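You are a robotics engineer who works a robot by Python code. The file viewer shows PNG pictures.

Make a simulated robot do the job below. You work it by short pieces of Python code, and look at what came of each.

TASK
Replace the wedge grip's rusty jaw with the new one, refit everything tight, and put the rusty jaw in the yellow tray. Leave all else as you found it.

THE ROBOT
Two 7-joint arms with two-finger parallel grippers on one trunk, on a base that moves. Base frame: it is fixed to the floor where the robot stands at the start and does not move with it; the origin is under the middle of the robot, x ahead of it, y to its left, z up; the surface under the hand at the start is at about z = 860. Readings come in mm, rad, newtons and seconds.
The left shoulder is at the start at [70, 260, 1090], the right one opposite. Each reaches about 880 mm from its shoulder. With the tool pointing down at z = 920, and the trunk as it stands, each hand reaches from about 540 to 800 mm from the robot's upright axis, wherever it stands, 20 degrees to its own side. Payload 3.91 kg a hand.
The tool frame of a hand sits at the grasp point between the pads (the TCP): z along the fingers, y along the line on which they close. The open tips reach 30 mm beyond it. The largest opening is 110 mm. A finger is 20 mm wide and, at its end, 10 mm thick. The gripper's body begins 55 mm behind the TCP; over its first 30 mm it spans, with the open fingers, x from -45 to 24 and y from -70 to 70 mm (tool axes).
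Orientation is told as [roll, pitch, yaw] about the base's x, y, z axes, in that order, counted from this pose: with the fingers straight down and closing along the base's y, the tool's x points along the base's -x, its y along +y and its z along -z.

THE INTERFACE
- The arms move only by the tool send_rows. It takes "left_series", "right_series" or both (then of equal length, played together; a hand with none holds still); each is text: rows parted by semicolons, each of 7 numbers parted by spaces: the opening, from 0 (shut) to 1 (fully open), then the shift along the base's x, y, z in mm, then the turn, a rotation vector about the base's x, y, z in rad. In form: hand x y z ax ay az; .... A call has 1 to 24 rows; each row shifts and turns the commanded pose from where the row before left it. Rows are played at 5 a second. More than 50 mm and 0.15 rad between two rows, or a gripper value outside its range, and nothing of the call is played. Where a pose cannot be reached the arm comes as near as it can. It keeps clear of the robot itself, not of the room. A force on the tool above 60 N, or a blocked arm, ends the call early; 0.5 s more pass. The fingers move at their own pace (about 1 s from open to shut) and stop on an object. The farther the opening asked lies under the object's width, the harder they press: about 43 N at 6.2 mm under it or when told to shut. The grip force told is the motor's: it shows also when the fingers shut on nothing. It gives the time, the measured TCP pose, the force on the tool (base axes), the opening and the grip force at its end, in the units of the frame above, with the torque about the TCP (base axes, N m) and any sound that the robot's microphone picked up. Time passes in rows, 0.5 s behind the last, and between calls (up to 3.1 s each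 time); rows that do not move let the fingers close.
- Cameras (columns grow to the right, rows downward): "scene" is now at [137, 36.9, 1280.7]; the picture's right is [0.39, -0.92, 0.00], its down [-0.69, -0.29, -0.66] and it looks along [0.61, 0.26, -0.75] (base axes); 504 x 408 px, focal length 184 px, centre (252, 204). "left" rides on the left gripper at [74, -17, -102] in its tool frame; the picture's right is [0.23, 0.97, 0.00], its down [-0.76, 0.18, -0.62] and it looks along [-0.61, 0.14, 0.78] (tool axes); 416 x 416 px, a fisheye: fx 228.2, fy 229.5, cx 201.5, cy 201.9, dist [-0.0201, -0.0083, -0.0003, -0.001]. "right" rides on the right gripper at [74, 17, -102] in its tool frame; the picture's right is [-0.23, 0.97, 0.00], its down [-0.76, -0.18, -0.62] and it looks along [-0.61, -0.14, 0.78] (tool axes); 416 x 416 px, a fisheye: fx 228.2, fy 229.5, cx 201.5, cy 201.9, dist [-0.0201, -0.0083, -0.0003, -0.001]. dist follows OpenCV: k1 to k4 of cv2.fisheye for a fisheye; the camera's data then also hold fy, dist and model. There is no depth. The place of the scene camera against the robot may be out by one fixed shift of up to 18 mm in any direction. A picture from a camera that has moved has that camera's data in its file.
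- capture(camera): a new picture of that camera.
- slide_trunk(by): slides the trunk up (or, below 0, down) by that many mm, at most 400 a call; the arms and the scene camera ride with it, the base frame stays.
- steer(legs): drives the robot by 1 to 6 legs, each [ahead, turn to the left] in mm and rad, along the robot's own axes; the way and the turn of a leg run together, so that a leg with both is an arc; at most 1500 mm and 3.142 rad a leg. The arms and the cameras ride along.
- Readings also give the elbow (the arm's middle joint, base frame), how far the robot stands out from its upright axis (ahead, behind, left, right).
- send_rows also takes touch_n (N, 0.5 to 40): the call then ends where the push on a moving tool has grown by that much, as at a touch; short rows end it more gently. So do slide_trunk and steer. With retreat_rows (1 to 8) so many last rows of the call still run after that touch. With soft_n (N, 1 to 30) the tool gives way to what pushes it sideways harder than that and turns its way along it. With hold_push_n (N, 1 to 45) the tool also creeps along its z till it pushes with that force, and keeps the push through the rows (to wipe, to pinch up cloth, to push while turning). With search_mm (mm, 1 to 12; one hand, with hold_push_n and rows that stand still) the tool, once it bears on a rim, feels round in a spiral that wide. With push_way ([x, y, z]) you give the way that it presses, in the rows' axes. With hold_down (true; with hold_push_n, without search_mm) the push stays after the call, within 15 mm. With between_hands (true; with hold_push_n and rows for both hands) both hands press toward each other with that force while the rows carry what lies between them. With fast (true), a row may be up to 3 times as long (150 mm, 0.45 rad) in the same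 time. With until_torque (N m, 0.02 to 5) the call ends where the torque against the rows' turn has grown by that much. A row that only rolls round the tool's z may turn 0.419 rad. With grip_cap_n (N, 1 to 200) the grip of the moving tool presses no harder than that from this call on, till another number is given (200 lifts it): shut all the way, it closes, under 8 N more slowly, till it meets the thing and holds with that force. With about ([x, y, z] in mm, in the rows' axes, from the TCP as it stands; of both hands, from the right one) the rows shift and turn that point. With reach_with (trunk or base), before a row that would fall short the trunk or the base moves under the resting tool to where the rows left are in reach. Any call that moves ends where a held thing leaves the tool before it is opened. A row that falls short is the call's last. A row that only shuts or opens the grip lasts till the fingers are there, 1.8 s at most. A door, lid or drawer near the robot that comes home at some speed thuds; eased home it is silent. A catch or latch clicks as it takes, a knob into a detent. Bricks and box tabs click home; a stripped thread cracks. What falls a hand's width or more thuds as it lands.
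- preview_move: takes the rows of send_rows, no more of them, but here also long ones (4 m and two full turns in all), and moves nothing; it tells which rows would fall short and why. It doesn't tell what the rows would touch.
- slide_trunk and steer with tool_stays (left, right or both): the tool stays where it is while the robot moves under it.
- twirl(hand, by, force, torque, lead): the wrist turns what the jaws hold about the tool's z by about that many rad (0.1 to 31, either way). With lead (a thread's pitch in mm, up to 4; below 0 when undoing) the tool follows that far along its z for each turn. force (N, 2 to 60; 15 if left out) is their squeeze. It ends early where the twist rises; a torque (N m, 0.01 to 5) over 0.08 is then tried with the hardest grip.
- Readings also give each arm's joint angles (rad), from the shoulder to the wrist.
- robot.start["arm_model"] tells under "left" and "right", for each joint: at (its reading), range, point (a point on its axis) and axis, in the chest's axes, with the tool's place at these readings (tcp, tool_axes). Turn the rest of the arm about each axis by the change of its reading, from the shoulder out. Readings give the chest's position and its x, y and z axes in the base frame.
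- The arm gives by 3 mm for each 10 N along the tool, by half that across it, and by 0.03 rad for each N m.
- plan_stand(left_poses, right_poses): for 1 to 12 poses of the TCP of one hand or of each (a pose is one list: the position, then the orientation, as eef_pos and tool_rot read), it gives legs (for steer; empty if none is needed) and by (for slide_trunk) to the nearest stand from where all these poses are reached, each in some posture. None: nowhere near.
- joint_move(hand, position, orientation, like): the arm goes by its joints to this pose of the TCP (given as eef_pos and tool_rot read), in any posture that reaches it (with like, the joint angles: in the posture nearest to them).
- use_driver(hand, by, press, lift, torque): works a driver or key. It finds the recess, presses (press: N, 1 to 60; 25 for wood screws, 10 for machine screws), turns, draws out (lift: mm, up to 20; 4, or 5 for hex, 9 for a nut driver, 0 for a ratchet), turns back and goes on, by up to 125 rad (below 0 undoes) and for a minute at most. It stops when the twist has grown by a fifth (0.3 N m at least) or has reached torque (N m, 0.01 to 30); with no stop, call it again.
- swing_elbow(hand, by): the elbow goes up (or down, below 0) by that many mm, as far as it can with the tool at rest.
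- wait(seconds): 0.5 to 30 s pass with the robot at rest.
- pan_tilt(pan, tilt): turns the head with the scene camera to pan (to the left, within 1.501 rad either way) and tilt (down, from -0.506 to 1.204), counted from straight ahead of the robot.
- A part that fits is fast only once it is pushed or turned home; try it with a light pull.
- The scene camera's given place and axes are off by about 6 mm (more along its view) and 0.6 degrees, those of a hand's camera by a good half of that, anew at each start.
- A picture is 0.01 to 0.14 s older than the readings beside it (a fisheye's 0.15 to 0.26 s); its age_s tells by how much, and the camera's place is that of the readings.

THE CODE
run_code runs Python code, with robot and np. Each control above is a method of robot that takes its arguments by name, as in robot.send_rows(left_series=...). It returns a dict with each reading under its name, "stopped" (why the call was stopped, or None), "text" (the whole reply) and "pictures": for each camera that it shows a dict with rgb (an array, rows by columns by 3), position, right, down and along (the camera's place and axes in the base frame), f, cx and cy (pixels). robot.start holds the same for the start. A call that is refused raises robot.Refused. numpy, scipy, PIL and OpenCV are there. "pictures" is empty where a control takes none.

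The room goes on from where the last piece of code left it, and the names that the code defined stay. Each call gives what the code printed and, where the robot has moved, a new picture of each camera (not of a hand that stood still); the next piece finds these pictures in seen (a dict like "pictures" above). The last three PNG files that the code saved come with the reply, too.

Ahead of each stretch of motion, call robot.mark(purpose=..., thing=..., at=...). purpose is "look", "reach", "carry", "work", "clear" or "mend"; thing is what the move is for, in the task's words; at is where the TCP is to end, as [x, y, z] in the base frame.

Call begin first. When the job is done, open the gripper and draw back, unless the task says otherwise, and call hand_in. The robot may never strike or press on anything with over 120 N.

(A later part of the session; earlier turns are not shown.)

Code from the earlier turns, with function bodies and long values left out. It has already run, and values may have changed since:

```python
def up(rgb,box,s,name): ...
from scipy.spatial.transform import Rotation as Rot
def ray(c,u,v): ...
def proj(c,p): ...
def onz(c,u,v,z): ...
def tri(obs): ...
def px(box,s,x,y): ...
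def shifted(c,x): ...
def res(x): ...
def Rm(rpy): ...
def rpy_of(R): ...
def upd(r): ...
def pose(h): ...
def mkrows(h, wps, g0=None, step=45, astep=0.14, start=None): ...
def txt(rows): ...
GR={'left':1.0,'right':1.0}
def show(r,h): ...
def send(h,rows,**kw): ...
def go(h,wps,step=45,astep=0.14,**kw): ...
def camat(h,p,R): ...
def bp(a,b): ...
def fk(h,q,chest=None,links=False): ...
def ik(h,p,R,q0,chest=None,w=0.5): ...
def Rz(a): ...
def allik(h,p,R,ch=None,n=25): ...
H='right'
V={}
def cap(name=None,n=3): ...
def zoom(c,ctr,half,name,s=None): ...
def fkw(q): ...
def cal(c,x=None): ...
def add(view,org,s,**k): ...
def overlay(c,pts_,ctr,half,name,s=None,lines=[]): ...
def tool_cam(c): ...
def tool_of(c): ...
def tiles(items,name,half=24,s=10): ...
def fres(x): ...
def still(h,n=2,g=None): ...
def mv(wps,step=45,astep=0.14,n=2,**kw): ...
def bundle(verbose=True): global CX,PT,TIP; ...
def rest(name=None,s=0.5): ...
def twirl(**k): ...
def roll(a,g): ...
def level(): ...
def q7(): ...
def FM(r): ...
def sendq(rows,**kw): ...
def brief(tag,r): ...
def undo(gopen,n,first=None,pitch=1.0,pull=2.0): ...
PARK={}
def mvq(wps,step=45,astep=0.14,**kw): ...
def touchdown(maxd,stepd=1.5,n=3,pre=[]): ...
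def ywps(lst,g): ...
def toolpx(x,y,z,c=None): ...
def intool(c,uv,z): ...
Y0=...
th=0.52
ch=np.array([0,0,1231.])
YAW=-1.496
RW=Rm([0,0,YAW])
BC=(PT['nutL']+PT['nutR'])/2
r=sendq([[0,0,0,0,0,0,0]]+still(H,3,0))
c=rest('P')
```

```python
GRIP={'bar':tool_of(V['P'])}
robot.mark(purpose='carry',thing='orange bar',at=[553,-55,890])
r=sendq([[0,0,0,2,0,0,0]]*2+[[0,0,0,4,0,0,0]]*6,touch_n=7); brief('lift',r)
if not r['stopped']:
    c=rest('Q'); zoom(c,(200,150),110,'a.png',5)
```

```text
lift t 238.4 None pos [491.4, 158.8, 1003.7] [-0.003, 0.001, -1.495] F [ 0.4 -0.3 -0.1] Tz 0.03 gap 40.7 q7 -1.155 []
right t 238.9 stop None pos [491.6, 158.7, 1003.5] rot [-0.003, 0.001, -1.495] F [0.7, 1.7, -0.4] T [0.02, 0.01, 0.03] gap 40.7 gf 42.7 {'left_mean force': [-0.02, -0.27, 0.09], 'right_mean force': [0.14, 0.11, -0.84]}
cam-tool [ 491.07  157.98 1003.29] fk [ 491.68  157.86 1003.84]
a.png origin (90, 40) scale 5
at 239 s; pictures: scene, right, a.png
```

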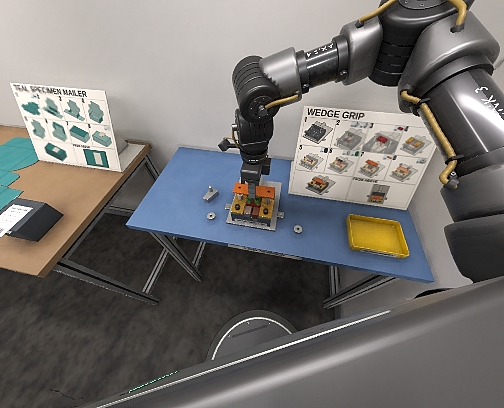

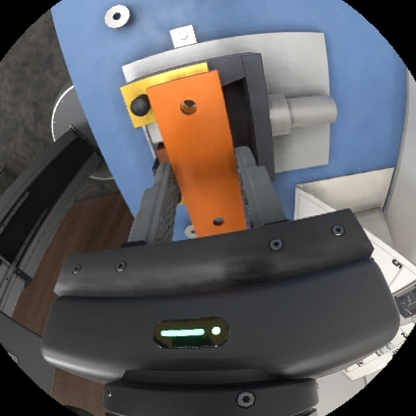

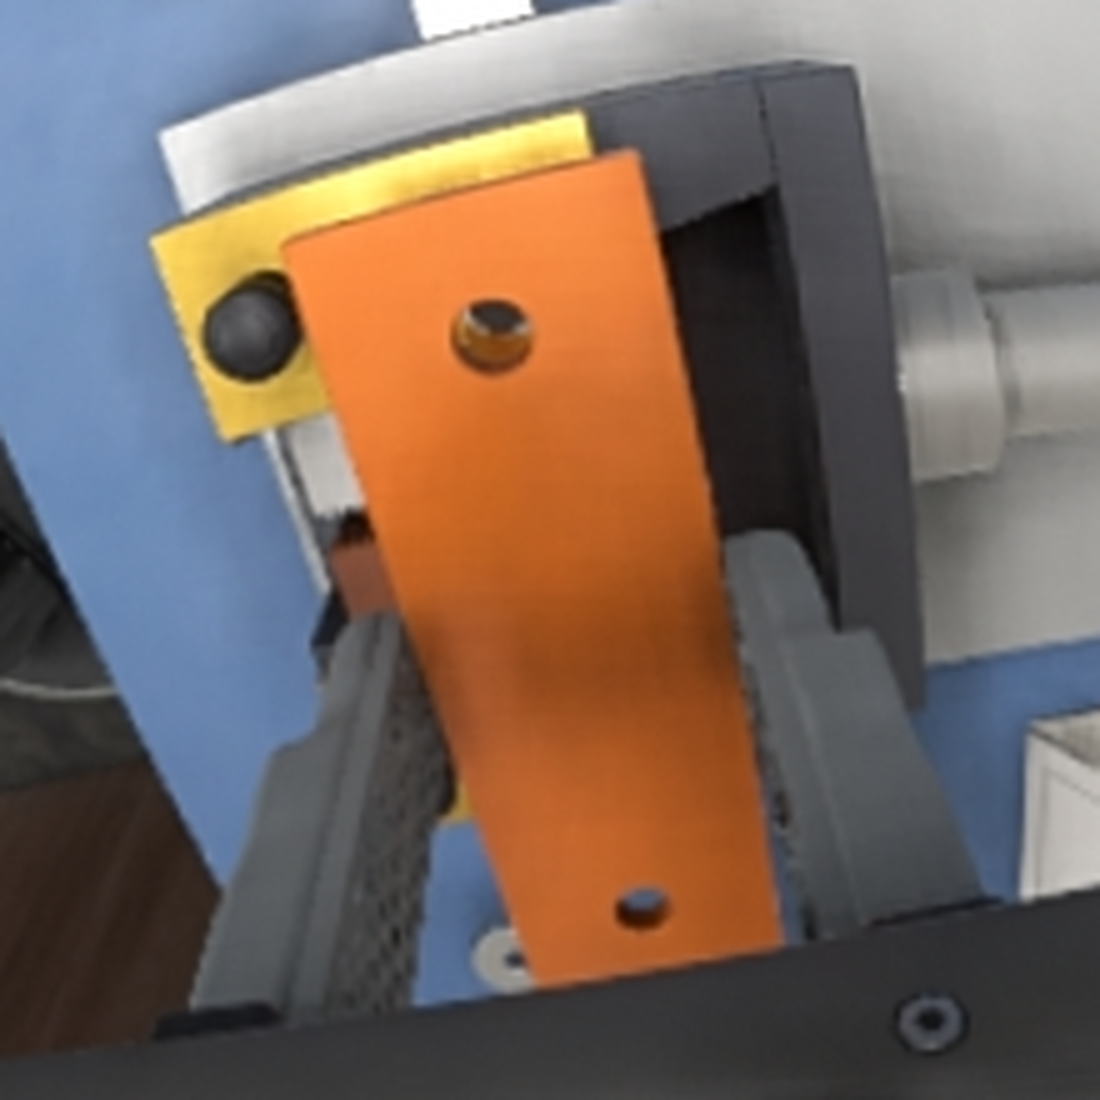

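```python
b=onz(cal(V['K']),*px((90,10),5,38,423),861); print('board corner',b)
if b[0]>590:
    r=mvq([([515,45,1005],RW,0),([550,-50,965],RW,0),([553,-55,915],RW,0,25),([553,-55,898],RW,0,10)])
    r=touchdown(15)
    c=rest('R'); zoom(c,(200,150),110,'a.png',5)
```

```text
board corner [603.36  52.61 861.  ]
mv t 241.6 None pos [553.2, -54.7, 897.4] [-0.003, 0.001, -1.495] F [ 0.2  0.5 -1.5] Tz 0.0 gap 40.7 q7 -1.511 []
touch t 243.8 stopped in row 8 (right hand): the force on the tool changed by as much as was asked; the commanded pose now lies on the row's line, as far along as the tool got pos [552.5, -55.6, 890.3] [-0.003, 0.001, -1.495] F [-0.5 -0.3 -0.1] Tz 0.02 gap 40.7 q7 -1.52 []
right t 244.3 stop None pos [552.5, -55.6, 890.3] rot [-0.003, 0.001, -1.495] F [-0.5, 0.4, 0.3] T [-0.03, 0.02, 0.0] gap 40.7 gf 42.6 {'left_mean force': [0.29, -0.39, 0.01], 'right_mean force': [-0.08, -0.66, 0.79]}
cam-tool [553.67 -55.65 889.94] fk [553.44 -56.16 890.37]
a.png origin (90, 40) scale 5
at 244 s; pictures: scene, right, a.png
```

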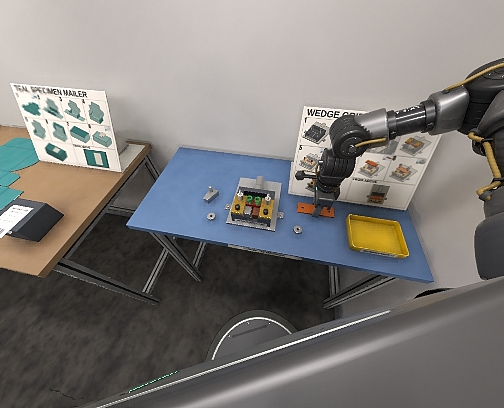

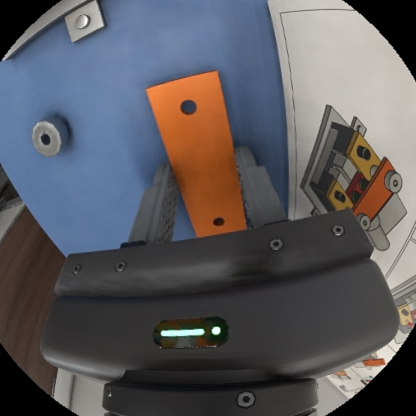

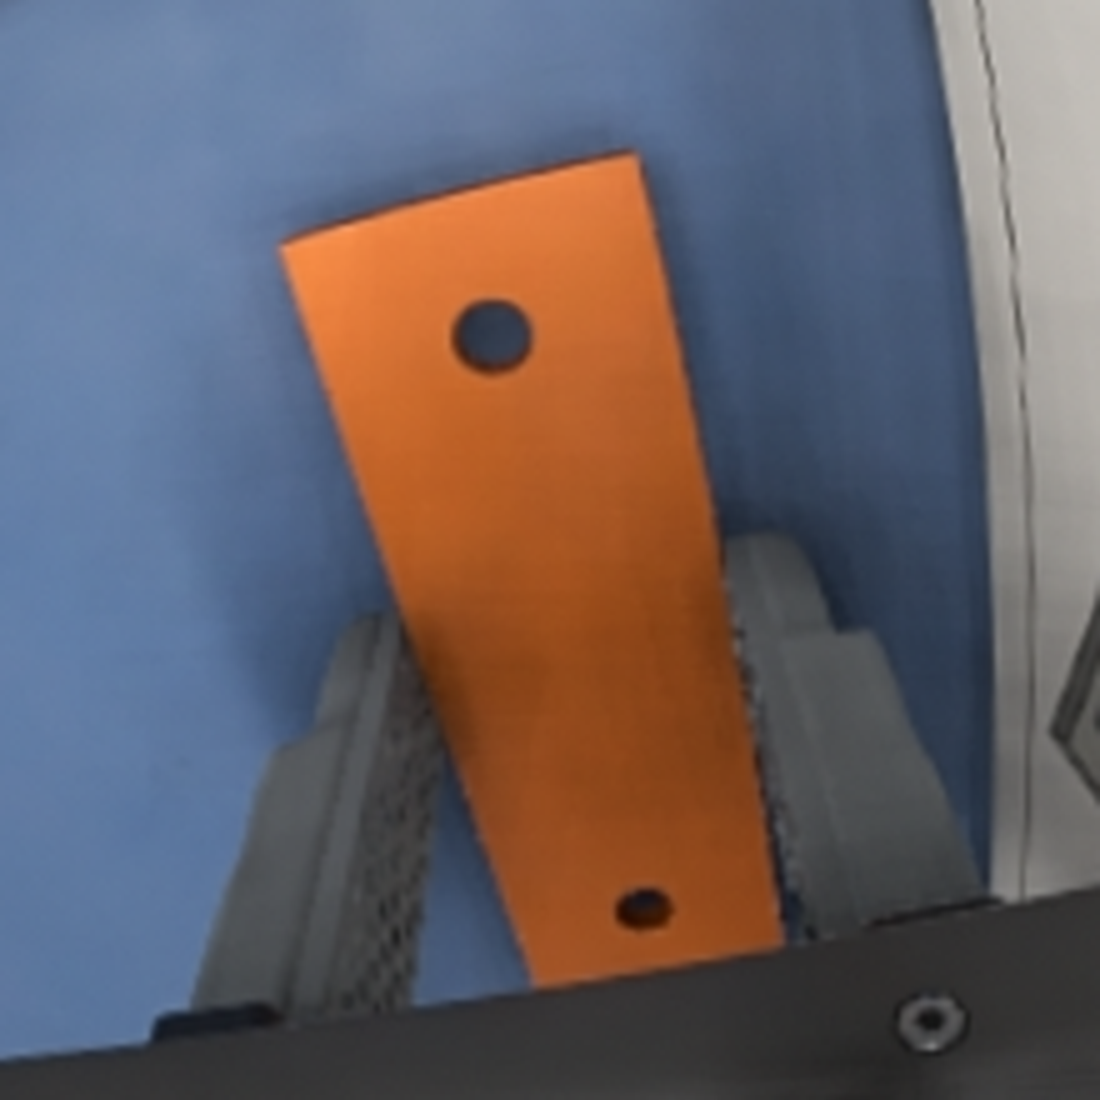

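```python
robot.mark(purpose='clear',thing='orange bar',at=[553,-55,940])
r=sendq([[0.46,0,0,0,0,0,0]]); c=rest('S'); PARK['bar']=tool_of(c)[0]; zoom(c,(200,150),110,'a.png',5)
robot.mark(purpose='reach',thing='right green spring',at=[488,146,965])
r=mvq([([551,-53,940],RW,0.46),([530,20,1005],RW,0.36),([489,143,1005],RW,0.26)])
c=rest('T'); overlay(c,[PT[k] for k in PT],(200,130),90,'b.png',6)
```

```text
right t 245.3 stop None pos [552.8, -54.2, 889.7] rot [-0.001, 0.001, -1.495] F [0.9, 0.5, 1.4] T [0.04, -0.02, 0.0] gap 51.0 gf 0.1 {'left_mean force': [-0.27, -0.13, -0.23], 'right_mean force': [-0.15, 0.13, 0.29]}
cam-tool [553.48 -54.76 889.67] fk [554.38 -55.61 890.35]
a.png origin (90, 40) scale 5
mv t 248.2 None pos [488.5, 144.3, 1006.1] [0.004, -0.002, -1.499] F [-0.3 -0.1 -0.5] Tz 0.0 gap 29.2 q7 -1.133 []
right t 248.7 stop None pos [488.5, 144.4, 1006.1] rot [0.004, -0.002, -1.499] F [-0.8, -0.1, 0.1] T [0.02, 0.0, -0.01] gap 29.2 gf 0.1 {'left_mean force': [-0.22, 0.28, -0.29], 'right_mean force': [-0.03, -0.13, 0.33]}
cam-tool [ 489.02  144.42 1004.16] fk [ 489.1   144.47 1005.16]
b.png origin (110, 40) scale 6
at 249 s; pictures: scene, right, a.png, b.png
```

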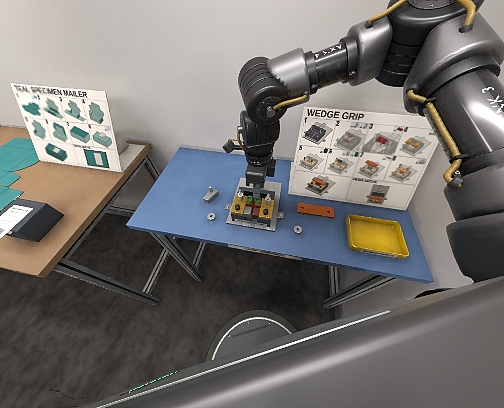

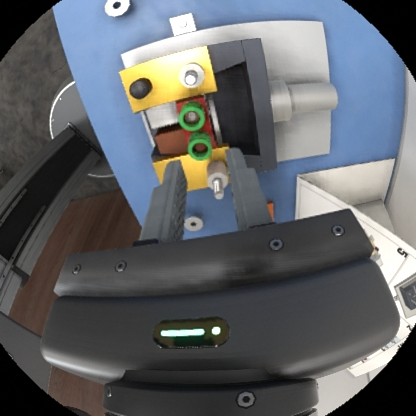

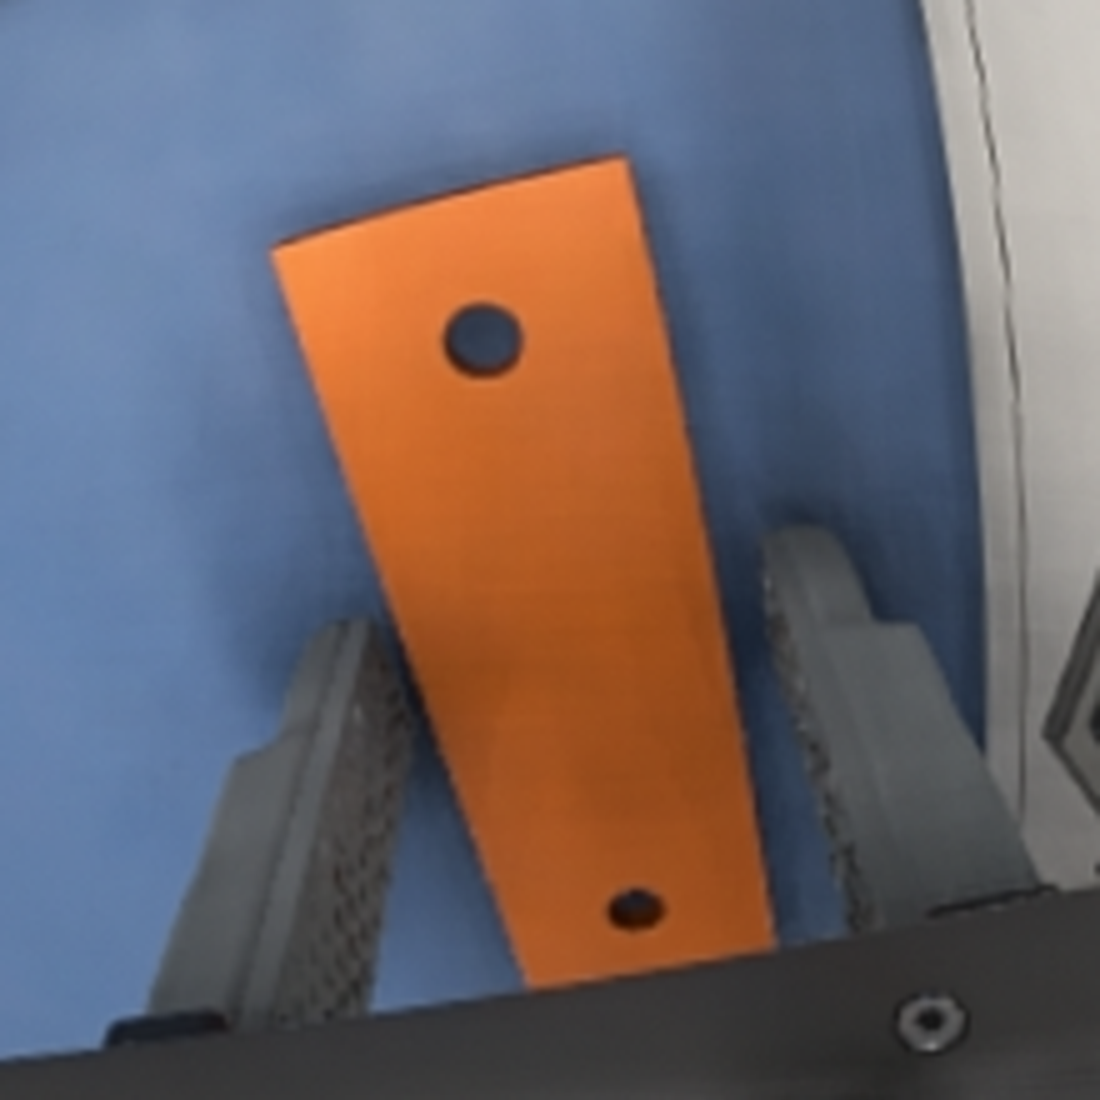

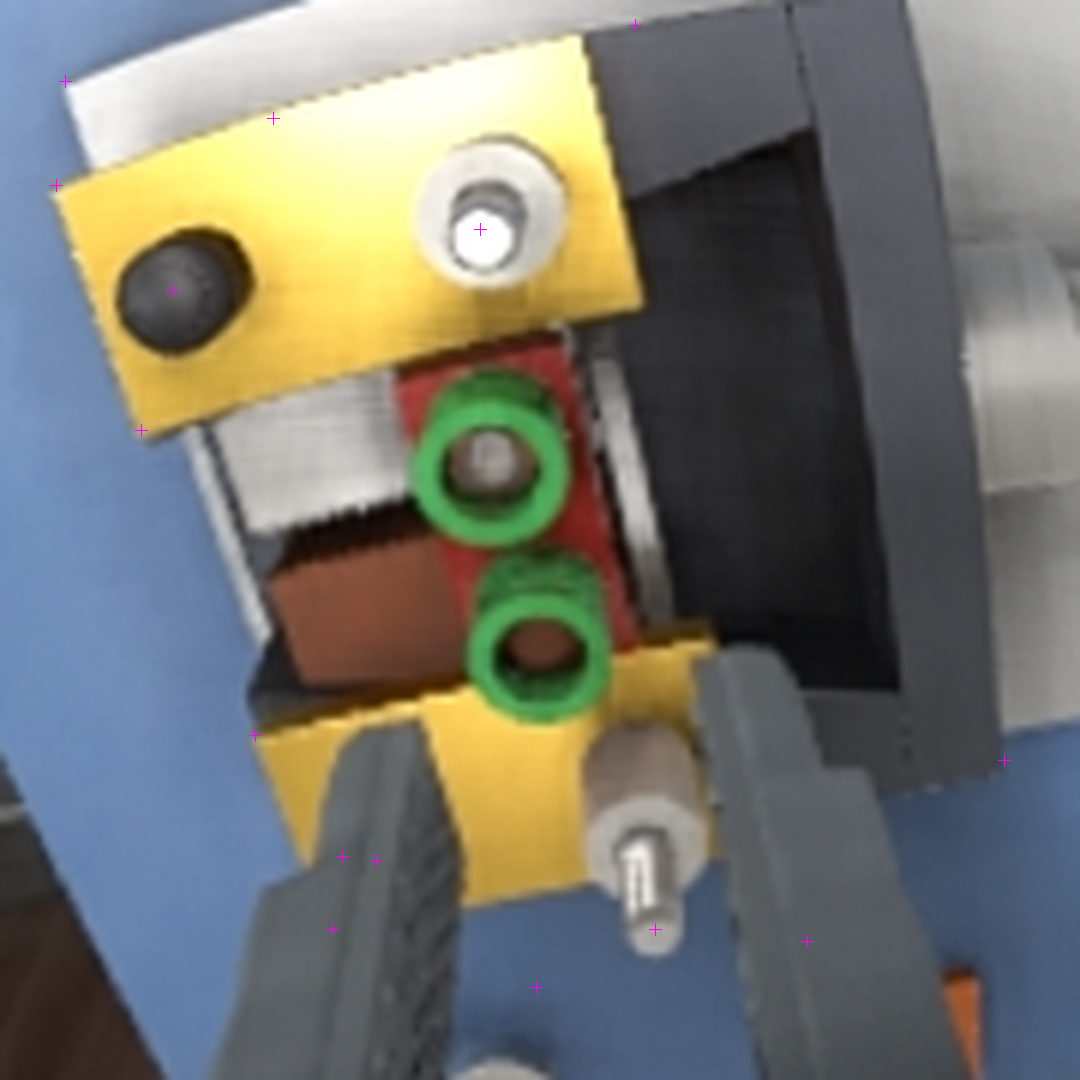

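```python
add('T',(110,40),6,nutL=(481,240),nutR=(656,932),plateFL=(68,89),yLFO=(52,195),yLFI=(145,444),yRFI=(255,742),yLBO=(582,34),yLBI=(645,308),bodyBR=(1005,767),capL=(174,297))
add('O',(90,10),5,yLBO=(575,259)); add('P',(90,40),5,yLBO=(586,127),yLFO=(93,277),yLFI=(184,505),plateFL=(113,152),nutL=(489,366),bodyBL=(897,81))
s=bundle(False)
GY=0.075; GO=np.r_[((PT['nutL']+PT['nutR'])/2)[:2],0]; GR3=Rz(GY)
def g2w(u_,v_,z): return GO+GR3@np.array([u_,v_,z],float)
def w2g(p): return GR3.T@(np.array(p)-GO)
for k in PT: print(k,w2g(PT[k]))
cT=cal(V['T']); f=lambda x,y,z: w2g(onz(cT,*px((110,40),6,x,y),z))
for z in (940,944,948): print(z,'sprR',f(540,655,z),'sprL',f(490,468,z),'spacR',f(645,848,z),'spacL',f(488,215,z))
for z in (936,940): print('pins',f(540,640,z),f(490,458,z))
for z in (918,922,926): print(z,'link',f(395,382,z),f(560,343,z),f(637,645,z))
print('yRBI',f(716,640,922))
for z in (908,912,916): print(z,'jaws',f(250,535,z),f(270,582,z),f(305,683,z),f(212,420,z))
```

```text
mount [ 0.35 -2.28 -1.97] [ 0.03  0.13 -0.06] tip [ 9.6  30.09] sd [0.38 0.32 0.56] rms 0.7179919351145736
0 [ 1.5   2.83 -1.25] [-0.07 -0.01 -0.09]
A [-0.53  0.6  -0.81] [ 0.27 -0.3   0.11]
B2 [ 0.05  0.04 -0.29] [ 0.05 -0.01  0.01]
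C [-0.78 -0.38  0.36] [ 0.02 -0.    0.01]
D [ 0.4  -0.6   0.23] [-0.02 -0.    0.02]
G [ 0.65 -1.18 -0.07] [-0.01  0.01 -0.01]
J [-0.11 -0.14 -0.15] [-0.    0.01 -0.01]
K [-0.16  0.17  0.19] [ 0.01  0.01 -0.01]
M [-0.38  0.03  0.09] [-0.01 -0.02  0.09]
O [-0.17  0.68 -0.11] [-0.02  0.02 -0.02]
P [-0.12 -0.08  0.15] [ 0.03 -0.03 -0.01]
T [ 0.16  0.77 -0.07] [ 0.03  0.01 -0.01]
res A barBL [ 0.34 -0.83]
res A yRFO [-0.27 -0.78]
res B2 nutR [ 0.03 -0.88]
res B2 barBL [-0.    0.92]
res C barFL [-0.96  0.35]
res G barBR [-0.01 -0.93]
res G barFL [-0.73 -0.19]
res K barFR [ 0.72 -0.35]
res G capL [-1.03  0.81]
res M capL [-0.21 -0.85]
res M jPin [0.19 0.76]
res O nutR [-0.05  0.72]
res O barBL [ 0.18 -0.74]
res T yLFO [ 0.81 -0.19]
res T yLFI [-0.19 -0.73]
barBL [ 20.75  63.22 950.06]
barBR [ 20.4  -63.35 950.82]
barFL [-20.43  62.9  950.03]
barFR [-20.49 -63.07 950.56]
bodyBL [ 60.87  64.59 912.59]
bodyBR [ 61.92 -64.93 909.88]
capL [-41.86  45.47 935.96]
capR [-41.78 -45.81 934.34]
jN1 [  1.79 172.5  880.66]
jN2 [  6.02 190.43 881.19]
jPin [ 44.59 170.77 906.09]
jW1 [ 49.96 146.46 881.1 ]
nutL [ -0.04  45.29 965.55]
nutR [  0.04 -45.29 964.88]
pkL [-56.91 140.17 872.11]
plateBL [147.79  83.93 867.7 ]
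plateBR [148.28 -83.52 867.17]
plateFL [-68.69  83.27 869.45]
plateFR [-68.51 -83.92 867.81]
tab [ -0.35  95.78 864.96]
tabB [ 11.14 105.51 864.27]
tabF [-11.91 105.3  863.87]
yLBO [ 15.54  65.09 927.65]
yLFI [-57.05  25.59 921.91]
yLFO [-57.07  64.49 922.39]
yRFI [-56.91 -25.81 922.68]
yRFO [-57.19 -65.04 921.84]
940 sprR [ -8.39 -14.37 940.  ] sprL [ -8.36  12.99 940.  ] spacR [ -0.59 -48.2  940.  ] spacL [ -0.56  45.09 940.  ]
944 sprR [ -7.93 -12.55 944.  ] sprL [ -7.91  14.16 944.  ] spacR [ -0.32 -45.58 944.  ] spacL [ -0.29  45.5  944.  ]
948 sprR [ -7.48 -10.73 948.  ] sprL [ -7.45  15.33 948.  ] spacR [ -0.05 -42.96 948.  ] spacL [ -0.02  45.91 948.  ]
pins [ -8.31 -13.96 936.  ] [ -8.48  13.17 936.  ]
pins [ -7.87 -12.19 940.  ] [ -8.03  14.31 940.  ]
918 link [-20.58  22.53 918.  ] [  3.12  22.45 918.  ] [  3.89 -26.05 918.  ]
922 link [-19.92  23.36 922.  ] [  3.28  23.29 922.  ] [  4.04 -24.2  922.  ]
926 link [-19.26  24.2  926.  ] [  3.45  24.13 926.  ] [  4.18 -22.34 926.  ]
yRBI [ 15.77 -25.91 922.  ]
908 jaws [-51.     2.79 908.  ] [-50.46  -5.73 908.  ] [-50.6  -24.36 908.  ] [-50.72  22.54 908.  ]
912 jaws [-49.77   3.98 912.  ] [-49.24  -4.38 912.  ] [-49.38 -22.63 912.  ] [-49.49  23.34 912.  ]
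916 jaws [-48.53   5.16 916.  ] [-48.02  -3.02 916.  ] [-48.16 -20.9  916.  ] [-48.27  24.13 916.  ]
at 249 s; pictures: none, as the robot has not moved
```

```python
def est():
    # best estimate of the TCP from the last readings and the camera's data
    c=robot.capture(camera='right')['pictures']['right']; c=dict(c); c['tcp'],c['R']=pose(H); return tool_of(c)
tgt=g2w(-8.1,-13.4,960); print(tgt)
r=mvq([(tgt+[0,0,22],RW,0.26,15),(tgt,RW,0.26,8)])
c=rest('U0'); zoom(c,(200,150),60,'a.png')
print(w2g(tool_of(c)[0]))
```

```text
[484.83 143.55 960.  ]
mv t 250.8 None pos [486.1, 140.3, 959.2] [-0.005, -0.004, -1.497] F [-0.3  0.4  0.9] Tz 0.0 gap 29.2 q7 -1.141 []
right t 251.3 stop None pos [486.1, 140.4, 959.2] rot [-0.005, -0.004, -1.497] F [-0.4, -0.3, -0.3] T [0.02, 0.01, 0.0] gap 29.2 gf 0.1 {'left_mean force': [-0.41, -0.03, -0.01], 'right_mean force': [-0.12, -0.01, 0.13]}
cam-tool [486.06 139.81 958.96] fk [486.2  140.85 959.39]
a.png origin (140, 90) scale 8
[ -7.1  -16.87 959.1 ]
at 251 s; pictures: scene, right, a.png
```

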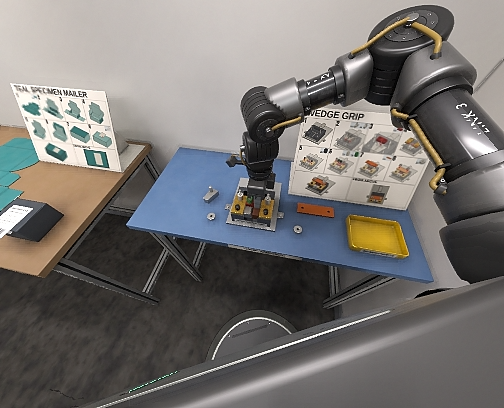

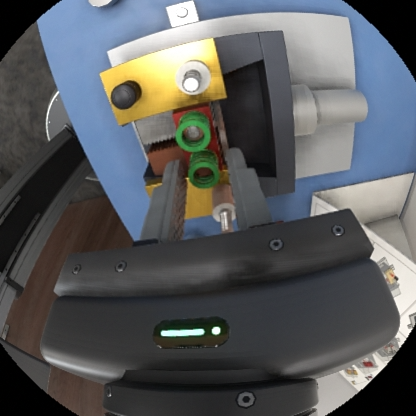

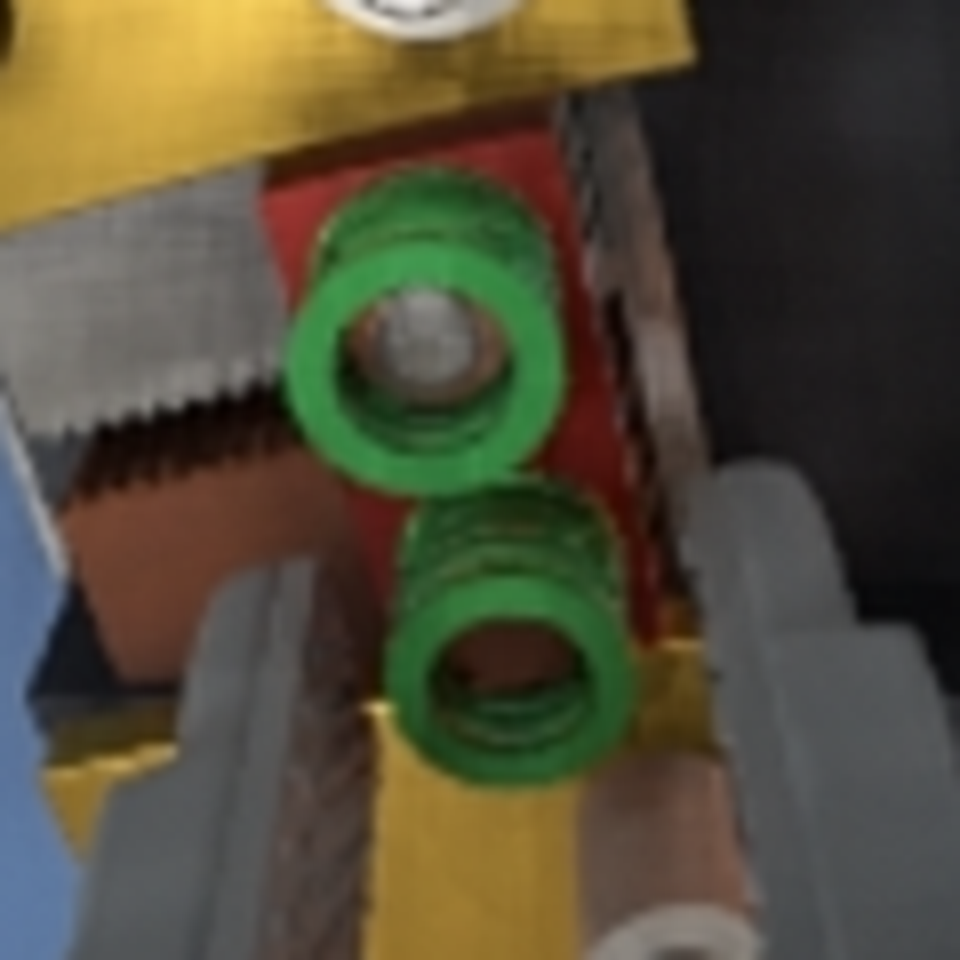

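```python
add('U0',(140,90),8,sprL=(425,367),sprR=(510,680),pinL=(430,340),yLBI=(697,66),yRFI=(47,773),lkFL=(262,193),lkBL=(551,126),jLFI=(22,441),jRFI=(60,513),jRFO=(120,683))
add('T',(110,40),6,sprR=(540,655),sprL=(490,468),pinL=(490,458),lkFL=(395,382),lkBL=(560,343),jLFI=(250,535),jRFI=(270,582),jRFO=(305,683))
CMD=[tool_of(V['U0'])[0].copy(),RW.copy()]; LOG=[]
def sendq(rows,**kw):
    r=upd(robot.send_rows(right_series=txt(rows),**kw)); GR[H]=rows[-1][0]
    a=np.array(rows,float); t=r['text']; m=np.array(r['right_eef_pos'])
    if r['stopped'] or 'a touch in row' in t or 'hold_push_n' in kw or 'soft_n' in kw:
        # only straight vertical rows are sent with stops: xy of the command is kept
        CMD[0][2]=m[2]
        if 'hold_push_n' in kw or 'soft_n' in kw or np.abs(a[:,1:3]).max()>0: CMD[0][:2]=m[:2]
        if np.abs(a[:,4:]).max()>0: CMD[1]=Rm([0,0,r['right_tool_rot'][2]])
    else:
        CMD[0]=CMD[0]+a[:,1:4].sum(0)
        for w in a[:,4:]: CMD[1]=Rot.from_rotvec(w).as_matrix()@CMD[1]
    LOG.append((CMD[0].copy(),m,r['right_joint angles'],a[-1])); return r
def mvq(wps,step=45,astep=0.14,**kw):
    r=sendq(mkrows(H,wps,step=step,astep=astep,start=(CMD[0].copy(),CMD[1].copy())),**kw); brief('mv',r); print('   err',np.array(r['right_eef_pos'])-CMD[0]); return r
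def shut(cap_n):
    r=sendq([[0,0,0,0,0,0,0]]+still(H,2,0),grip_cap_n=cap_n); brief('shut',r); print('   grip',r['right_grip_force']); return r
def liftoff(h,n=6):
    k=int(np.ceil((h-4)/4)); r=sendq([[GR[H],0,0,2,0,0,0]]*2+[[GR[H],0,0,4,0,0,0]]*k,touch_n=n); brief('lift',r); return r
def park(x,y,zc,R=None,via=None,zs=1005):
    R=RW if R is None else R; p=CMD[0]; q=np.array([x,y,0.]); 
    w=via or [(np.r_[p[:2]+0.15*(q[:2]-p[:2]),zs],None,None),(np.r_[p[:2]+0.75*(q[:2]-p[:2]),zs-5],R,None)]
    mvq(w+[([x,y,zc+50],R,None),([x,y,zc+20],R,None,20),([x,y,zc+6],R,None,8)])
    return touchdown(14)
robot.mark(purpose='carry',thing='right green spring',at=[497,-20,898])
r=shut(18); c=rest('U1'); GRIP['sprR']=tool_of(c); zoom(c,(200,160),50,'a.png')
r=liftoff(28)
c=rest('U2'); zoom(c,(200,160),50,'b.png')
```

```text
shut t 252.9 None pos [485.4, 141.0, 959.8] [-0.005, -0.005, -1.497] F [-0.06 -0.11  0.24] Tz 0.04 gap 18.7 q7 -1.141 []
   grip 15.9
right t 253.4 stop None pos [485.4, 141.0, 959.8] rot [-0.005, -0.005, -1.497] F [0.6, 0.4, 0.3] T [0.01, -0.02, -0.02] gap 18.7 gf 16.2 {'left_mean force': [-0.14, 0.08, -0.63], 'right_mean force': [-0.18, -0.29, 0.4]}
cam-tool [485.17 141.66 958.01] fk [485.92 140.73 959.22]
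a.png origin (150, 110) scale 10
lift t 255.4 None pos [484.2, 141.6, 986.6] [-0.005, -0.004, -1.497] F [-0.2 -0.6 -0.6] Tz 0.03 gap 18.7 q7 -1.133 []
right t 255.9 stop None pos [484.4, 141.5, 986.5] rot [-0.005, -0.005, -1.497] F [0.1, -0.4, 0.8] T [0.04, -0.02, 0.02] gap 18.7 gf 16.1 {'left_mean force': [-0.11, 0.08, -0.07], 'right_mean force': [0.16, 0.16, 0.11]}
cam-tool [485.52 142.04 986.89] fk [485.83 142.07 988.1 ]
b.png origin (150, 110) scale 10
at 256 s; pictures: scene, right, a.png, b.png
```

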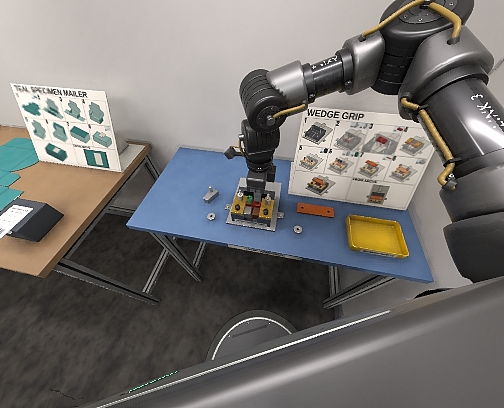

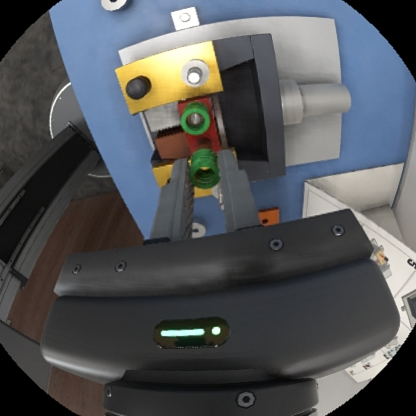

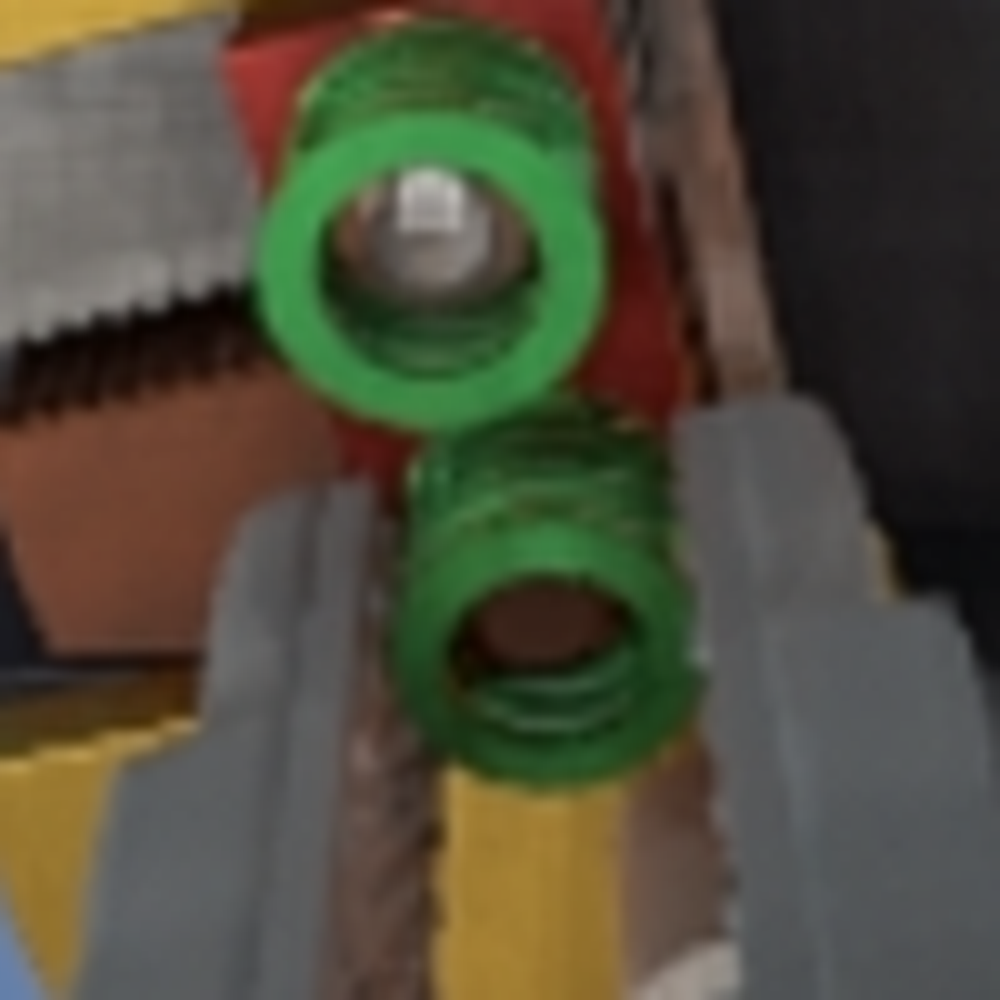

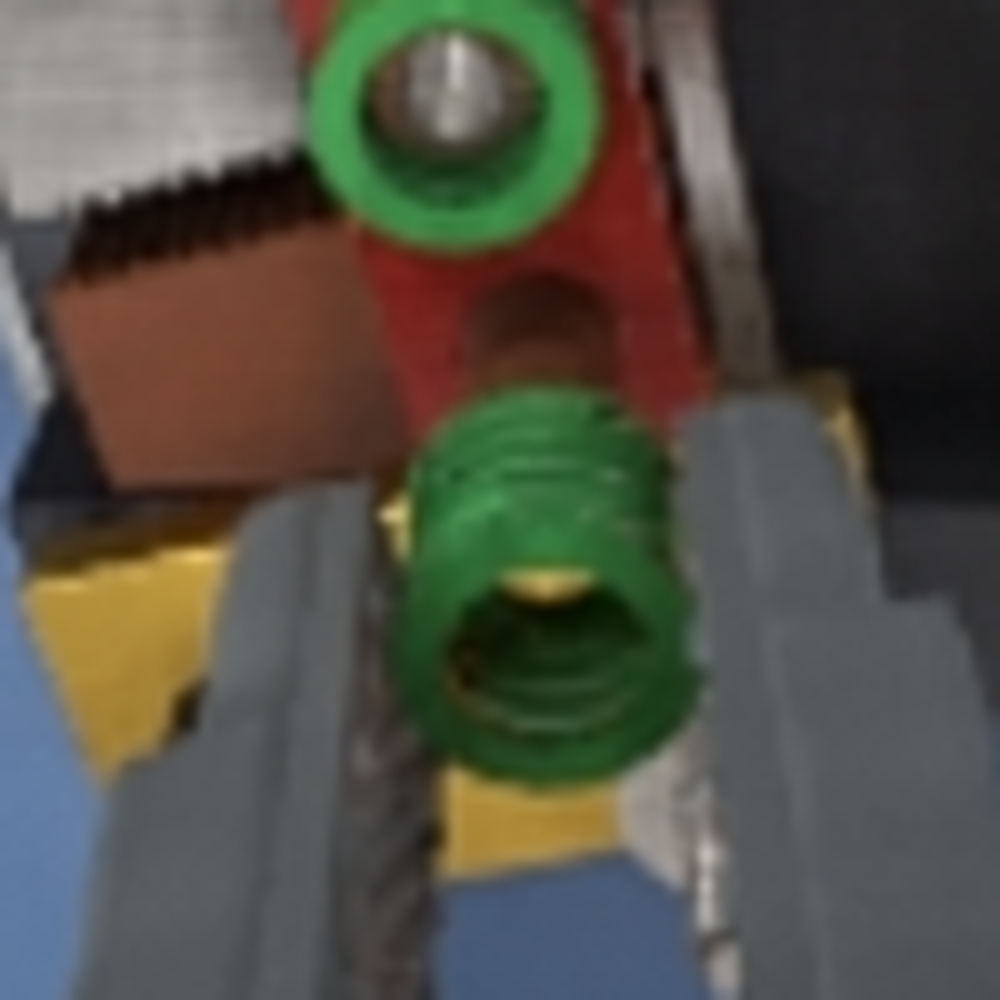

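```python
def park(x,y,zc,R=None,zs=1016,f1=0.04,f2=0.7):
    R=RW if R is None else R; p=CMD[0]; q=np.array([x,y,0.])
    Rmid=Rot.from_rotvec(0.75*Rot.from_matrix(R@CMD[1].T).as_rotvec()).as_matrix()@CMD[1]
    w=[(np.r_[p[:2]+f1*(q[:2]-p[:2]),zs],None,None),(np.r_[p[:2]+f2*(q[:2]-p[:2]),zs-6],Rmid,None)]
    mvq(w+[([x,y,zc+50],R,None),([x,y,zc+20],R,None,20),([x,y,zc+6],R,None,8)])
    return touchdown(16,n=2.5)
def release(name,g,zoomhalf=50,fn='a.png'):
    r=sendq([[g,0,0,0,0,0,0]]); c=rest('pk_'+name); PARK[name]=(CMD[0].copy(),CMD[1].copy(),tool_of(c)[0]); zoom(c,(204,170),zoomhalf,fn); return c
def fetch(tgt,R,g,zs=1016,hov=22,up=45):
    p=CMD[0]; tgt=np.array(tgt,float)
    rv=Rot.from_matrix(R@CMD[1].T).as_rotvec(); Rf=lambda f: Rot.from_rotvec(f*rv).as_matrix()@CMD[1]
    return mvq([(p+[0,0,up],None,None),(np.r_[p[:2]+0.3*(tgt[:2]-p[:2]),zs-6],Rf(0.35),g),(np.r_[p[:2]+0.97*(tgt[:2]-p[:2]),zs],Rf(1),g),(tgt+[0,0,hov],R,g,20)])
r=park(497,-55,898)
if r['stopped']:
    robot.mark(purpose='clear',thing='right green spring',at=[497,-55,945])
    c=release('sprR',0.27)
```

```text
mv t 258.4 None pos [495.9, -54.1, 903.8] [-0.005, -0.005, -1.495] F [ 0.8 -0.4 -0.5] Tz 0.01 gap 18.7 q7 -1.295 []
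   err [-1.1  0.9 -0.2]
touch t 260.8 stopped in row 10 (right hand): the force on the tool changed by as much as was asked; the commanded pose now lies on the row's line, as far along as the tool got pos [496.0, -53.4, 893.0] [-0.005, -0.004, -1.497] F [-0.3  0.5  0. ] Tz -0.01 gap 18.7 q7 -1.311 []
right t 262.1 stop None pos [496.1, -53.3, 892.8] rot [-0.005, -0.004, -1.497] F [-0.6, -1.3, 0.2] T [0.03, -0.03, -0.01] gap 29.7 gf 0.0 {'left_mean force': [0.06, 0.01, 0.25], 'right_mean force': [0.18, -0.1, -0.19]}
cam-tool [495.81 -53.61 892.42] fk [495.96 -54.76 892.75]
a.png origin (154, 120) scale 10
at 262 s; pictures: scene, right, a.png
```

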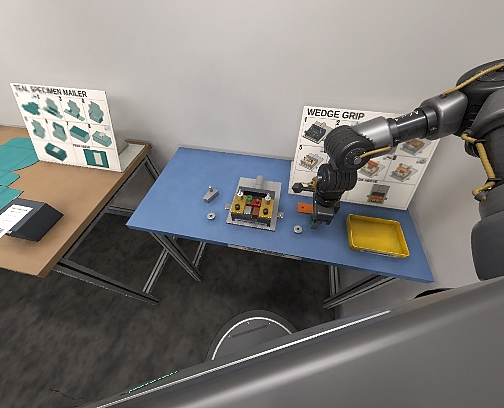

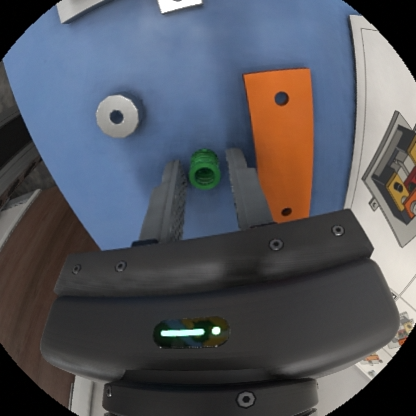

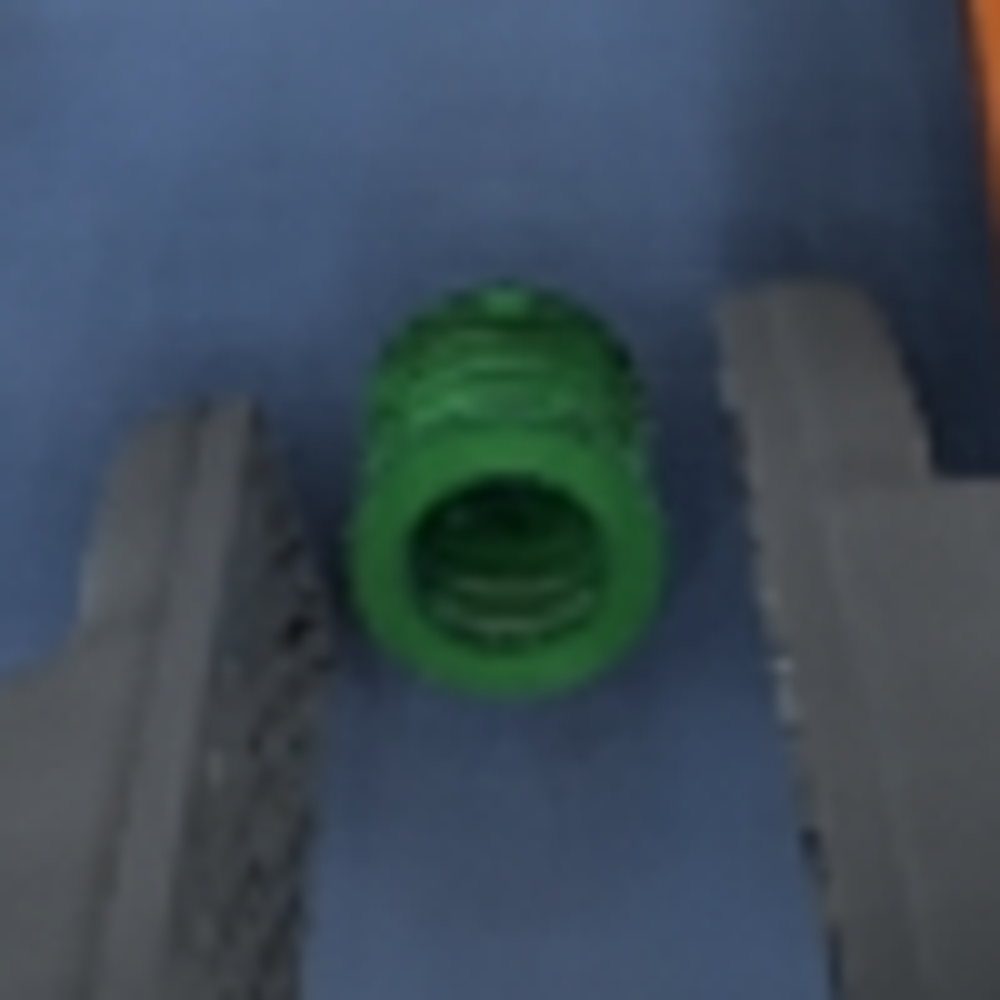

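```python
s=bundle(False); GO=np.r_[((PT['nutL']+PT['nutR'])/2)[:2],0]
for k in ['sprL','sprR','pinL','lkFL','lkBL','jLFI','jRFI','jRFO','yRFI','yLFI']: print(k,w2g(PT[k]))
tgt=g2w(-8.1,13.4,959.5)
robot.mark(purpose='reach',thing='left green spring',at=list(tgt))
r=fetch(tgt,RW,0.27)
c=rest('W0'); print(w2g(tool_of(c)[0])); overlay(c,[PT[k] for k in PT],(200,150),70,'a.png')
```

```text
mount [ 0.45 -2.29 -2.03] [ 0.04  0.12 -0.07] tip [ 9.61 30.08] sd [0.37 0.31 0.55] rms 0.6982538814199307
0 [ 1.64  2.7  -1.31] [-0.06 -0.01 -0.08]
A [-0.46  0.51 -0.83] [ 0.29 -0.3   0.11]
B2 [ 0.11 -0.03 -0.29] [ 0.04 -0.01  0.02]
C [-0.72 -0.49  0.35] [ 0.01 -0.01  0.01]
D [ 0.46 -0.7   0.23] [-0.02 -0.    0.02]
G [ 0.66 -1.25 -0.1 ] [-0.01  0.01 -0.01]
J [-0.13 -0.15 -0.16] [-0.    0.01 -0.01]
K [-0.12  0.11  0.14] [ 0.01  0.01 -0.01]
M [-0.28 -0.04  0.08] [-0.02 -0.02  0.1 ]
O [-0.1   0.55 -0.12] [-0.02  0.02 -0.02]
P [-0.06 -0.18  0.15] [ 0.02 -0.04 -0.01]
T [ 0.2   0.57 -0.15] [ 0.03  0.   -0.02]
U0 [-0.43  0.71  0.19] [ 0.01  0.02 -0.  ]
res A barBL [ 0.35 -0.83]
res A yRFO [-0.28 -0.78]
res B2 nutR [ 0.03 -0.88]
res B2 barBL [0.   0.93]
res C barFL [-0.97  0.35]
res G barBR [-0.01 -0.93]
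res G barFL [-0.72 -0.18]
res K barFR [ 0.73 -0.34]
res G capL [-1.01  0.82]
res M capL [-0.22 -0.85]
res M jPin [0.2  0.79]
res O nutR [-0.05  0.73]
res O barBL [ 0.18 -0.75]
res T yLFO [ 0.77 -0.25]
res T yLFI [-0.21 -0.79]
sprL [ -6.96  16.77 952.98]
sprR [ -7.76 -11.25 946.9 ]
pinL [ -7.26  15.84 945.65]
lkFL [-18.34  25.11 931.03]
lkBL [  3.68  25.56 933.04]
jLFI [-47.74   5.88 918.63]
jRFI [-48.8   -3.94 913.46]
jRFO [-46.68 -18.94 920.74]
yRFI [-56.85 -25.82 922.51]
yLFI [-57.07  25.6  921.91]
mv t 264.6 None pos [482.3, 171.7, 980.6] [-0.005, -0.005, -1.497] F [0.1 0.3 0. ] Tz 0.01 gap 29.7 q7 -1.147 []
   err [-0.57  1.54 -0.9 ]
right t 265.1 stop None pos [482.6, 171.3, 980.8] rot [-0.005, -0.004, -1.497] F [0.1, -0.3, 0.0] T [0.0, 0.02, -0.03] gap 29.7 gf 0.1 {'left_mean force': [0.36, 0.12, 0.18], 'right_mean force': [0.36, -0.03, -0.08]}
cam-tool [481.42 171.88 979.56] fk [481.71 170.61 981.1 ]
[ -8.73  14.82 980.3 ]
a.png origin (130, 80) scale 7
at 265 s; pictures: scene, right, a.png
```

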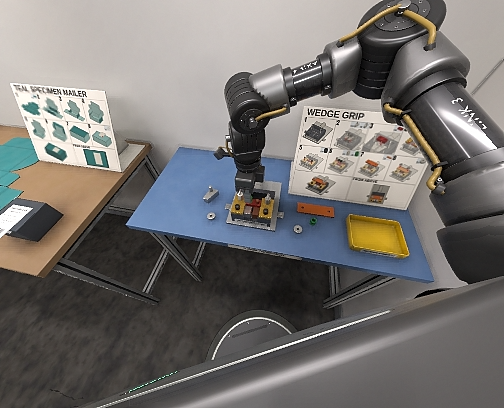

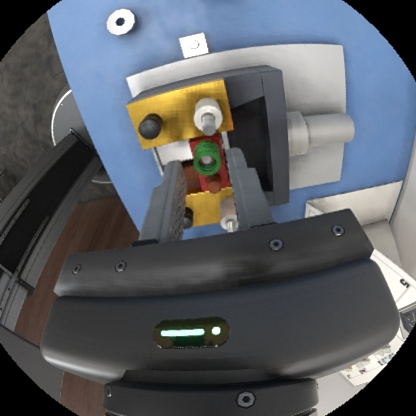

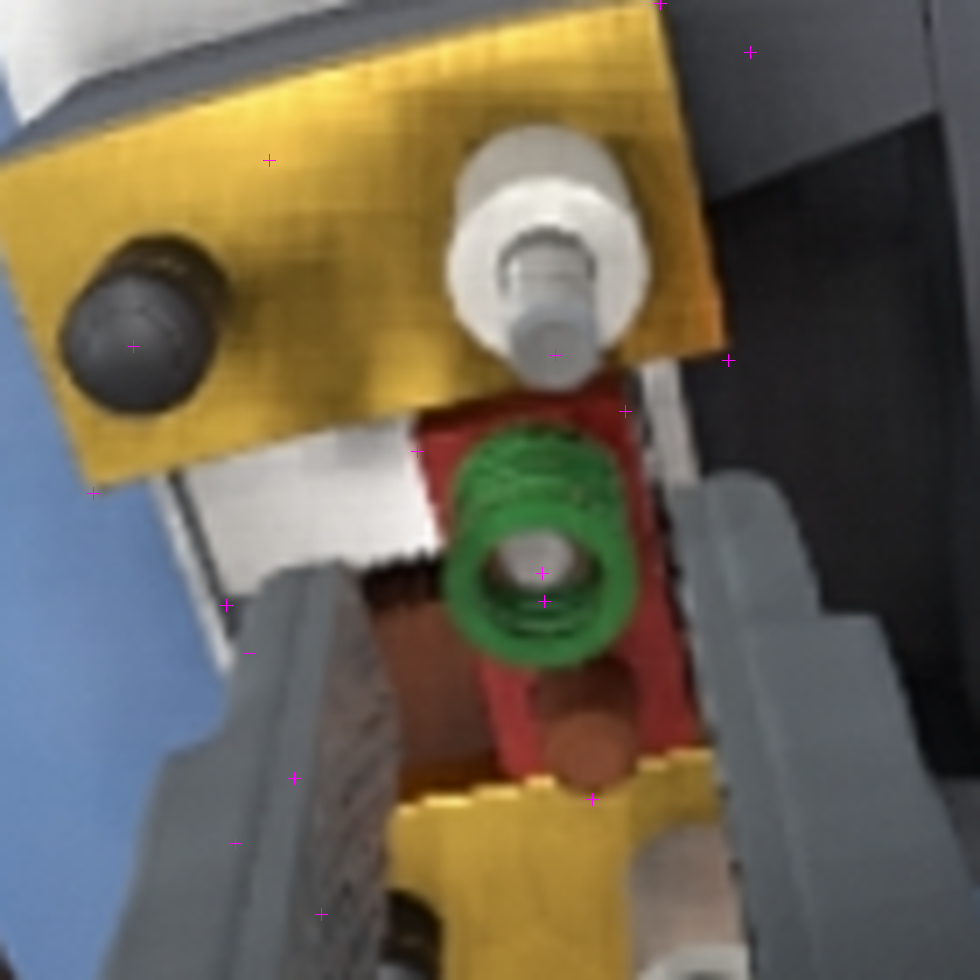

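```python
add('W0',(130,80),7,sprL=(540,583),pinL=(537,555),nutL=(553,348),capL=(127,345),yLFI=(90,490),yLBI=(726,346),lkFL=(413,436),lkBL=(620,398),pinR=(591,752),jLFI=(226,598),spcL=(548,270))
add('T',(110,40),6,spcL=(488,215))
r=mvq([(g2w(-7.8,12.6,959.5),RW,0.27,8)])
robot.mark(purpose='carry',thing='left green spring',at=[497,-18,893])
r=shut(18); c=rest('W1'); GRIP['sprL']=tool_of(c); print(w2g(tool_of(c)[0])); zoom(c,(200,160),50,'a.png')
r=liftoff(28)
c=rest('W2'); zoom(c,(200,150),60,'b.png')
```

```text
mv t 266.1 None pos [481.7, 170.0, 959.9] [-0.005, -0.005, -1.497] F [-0.3  0.6  0.1] Tz -0.01 gap 29.7 q7 -1.152 []
   err [-1.52  0.61  0.4 ]
shut t 267.7 None pos [482.1, 170.4, 959.7] [-0.005, -0.005, -1.497] F [ 0.02 -0.22  0.19] Tz -0.01 gap 18.8 q7 -1.154 []
   grip 15.2
right t 268.2 stop None pos [482.1, 170.5, 959.7] rot [-0.005, -0.005, -1.497] F [0.1, 0.1, 0.2] T [0.01, -0.01, 0.01] gap 18.8 gf 15.2 {'left_mean force': [0.12, -0.14, -0.12], 'right_mean force': [-0.09, -0.57, 0.46]}
cam-tool [483.26 170.32 958.3 ] fk [481.15 169.44 959.19]
[ -8.38  13.69 959.14]
a.png origin (150, 110) scale 10
lift t 270.2 None pos [482.7, 169.3, 986.9] [-0.005, -0.005, -1.497] F [ 0.3 -0.4 -0.4] Tz 0.03 gap 18.8 q7 -1.148 []
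right t 270.7 stop None pos [482.9, 169.3, 986.8] rot [-0.005, -0.005, -1.497] F [0.4, -0.6, 0.6] T [0.02, 0.0, -0.01] gap 18.8 gf 15.1 {'left_mean force': [-0.23, 0.25, -0.11], 'right_mean force': [-0.21, 0.3, -0.3]}
cam-tool [483.76 169.36 985.37] fk [482.17 169.14 986.82]
b.png origin (140, 90) scale 8
at 271 s; pictures: scene, right, a.png, b.png
```

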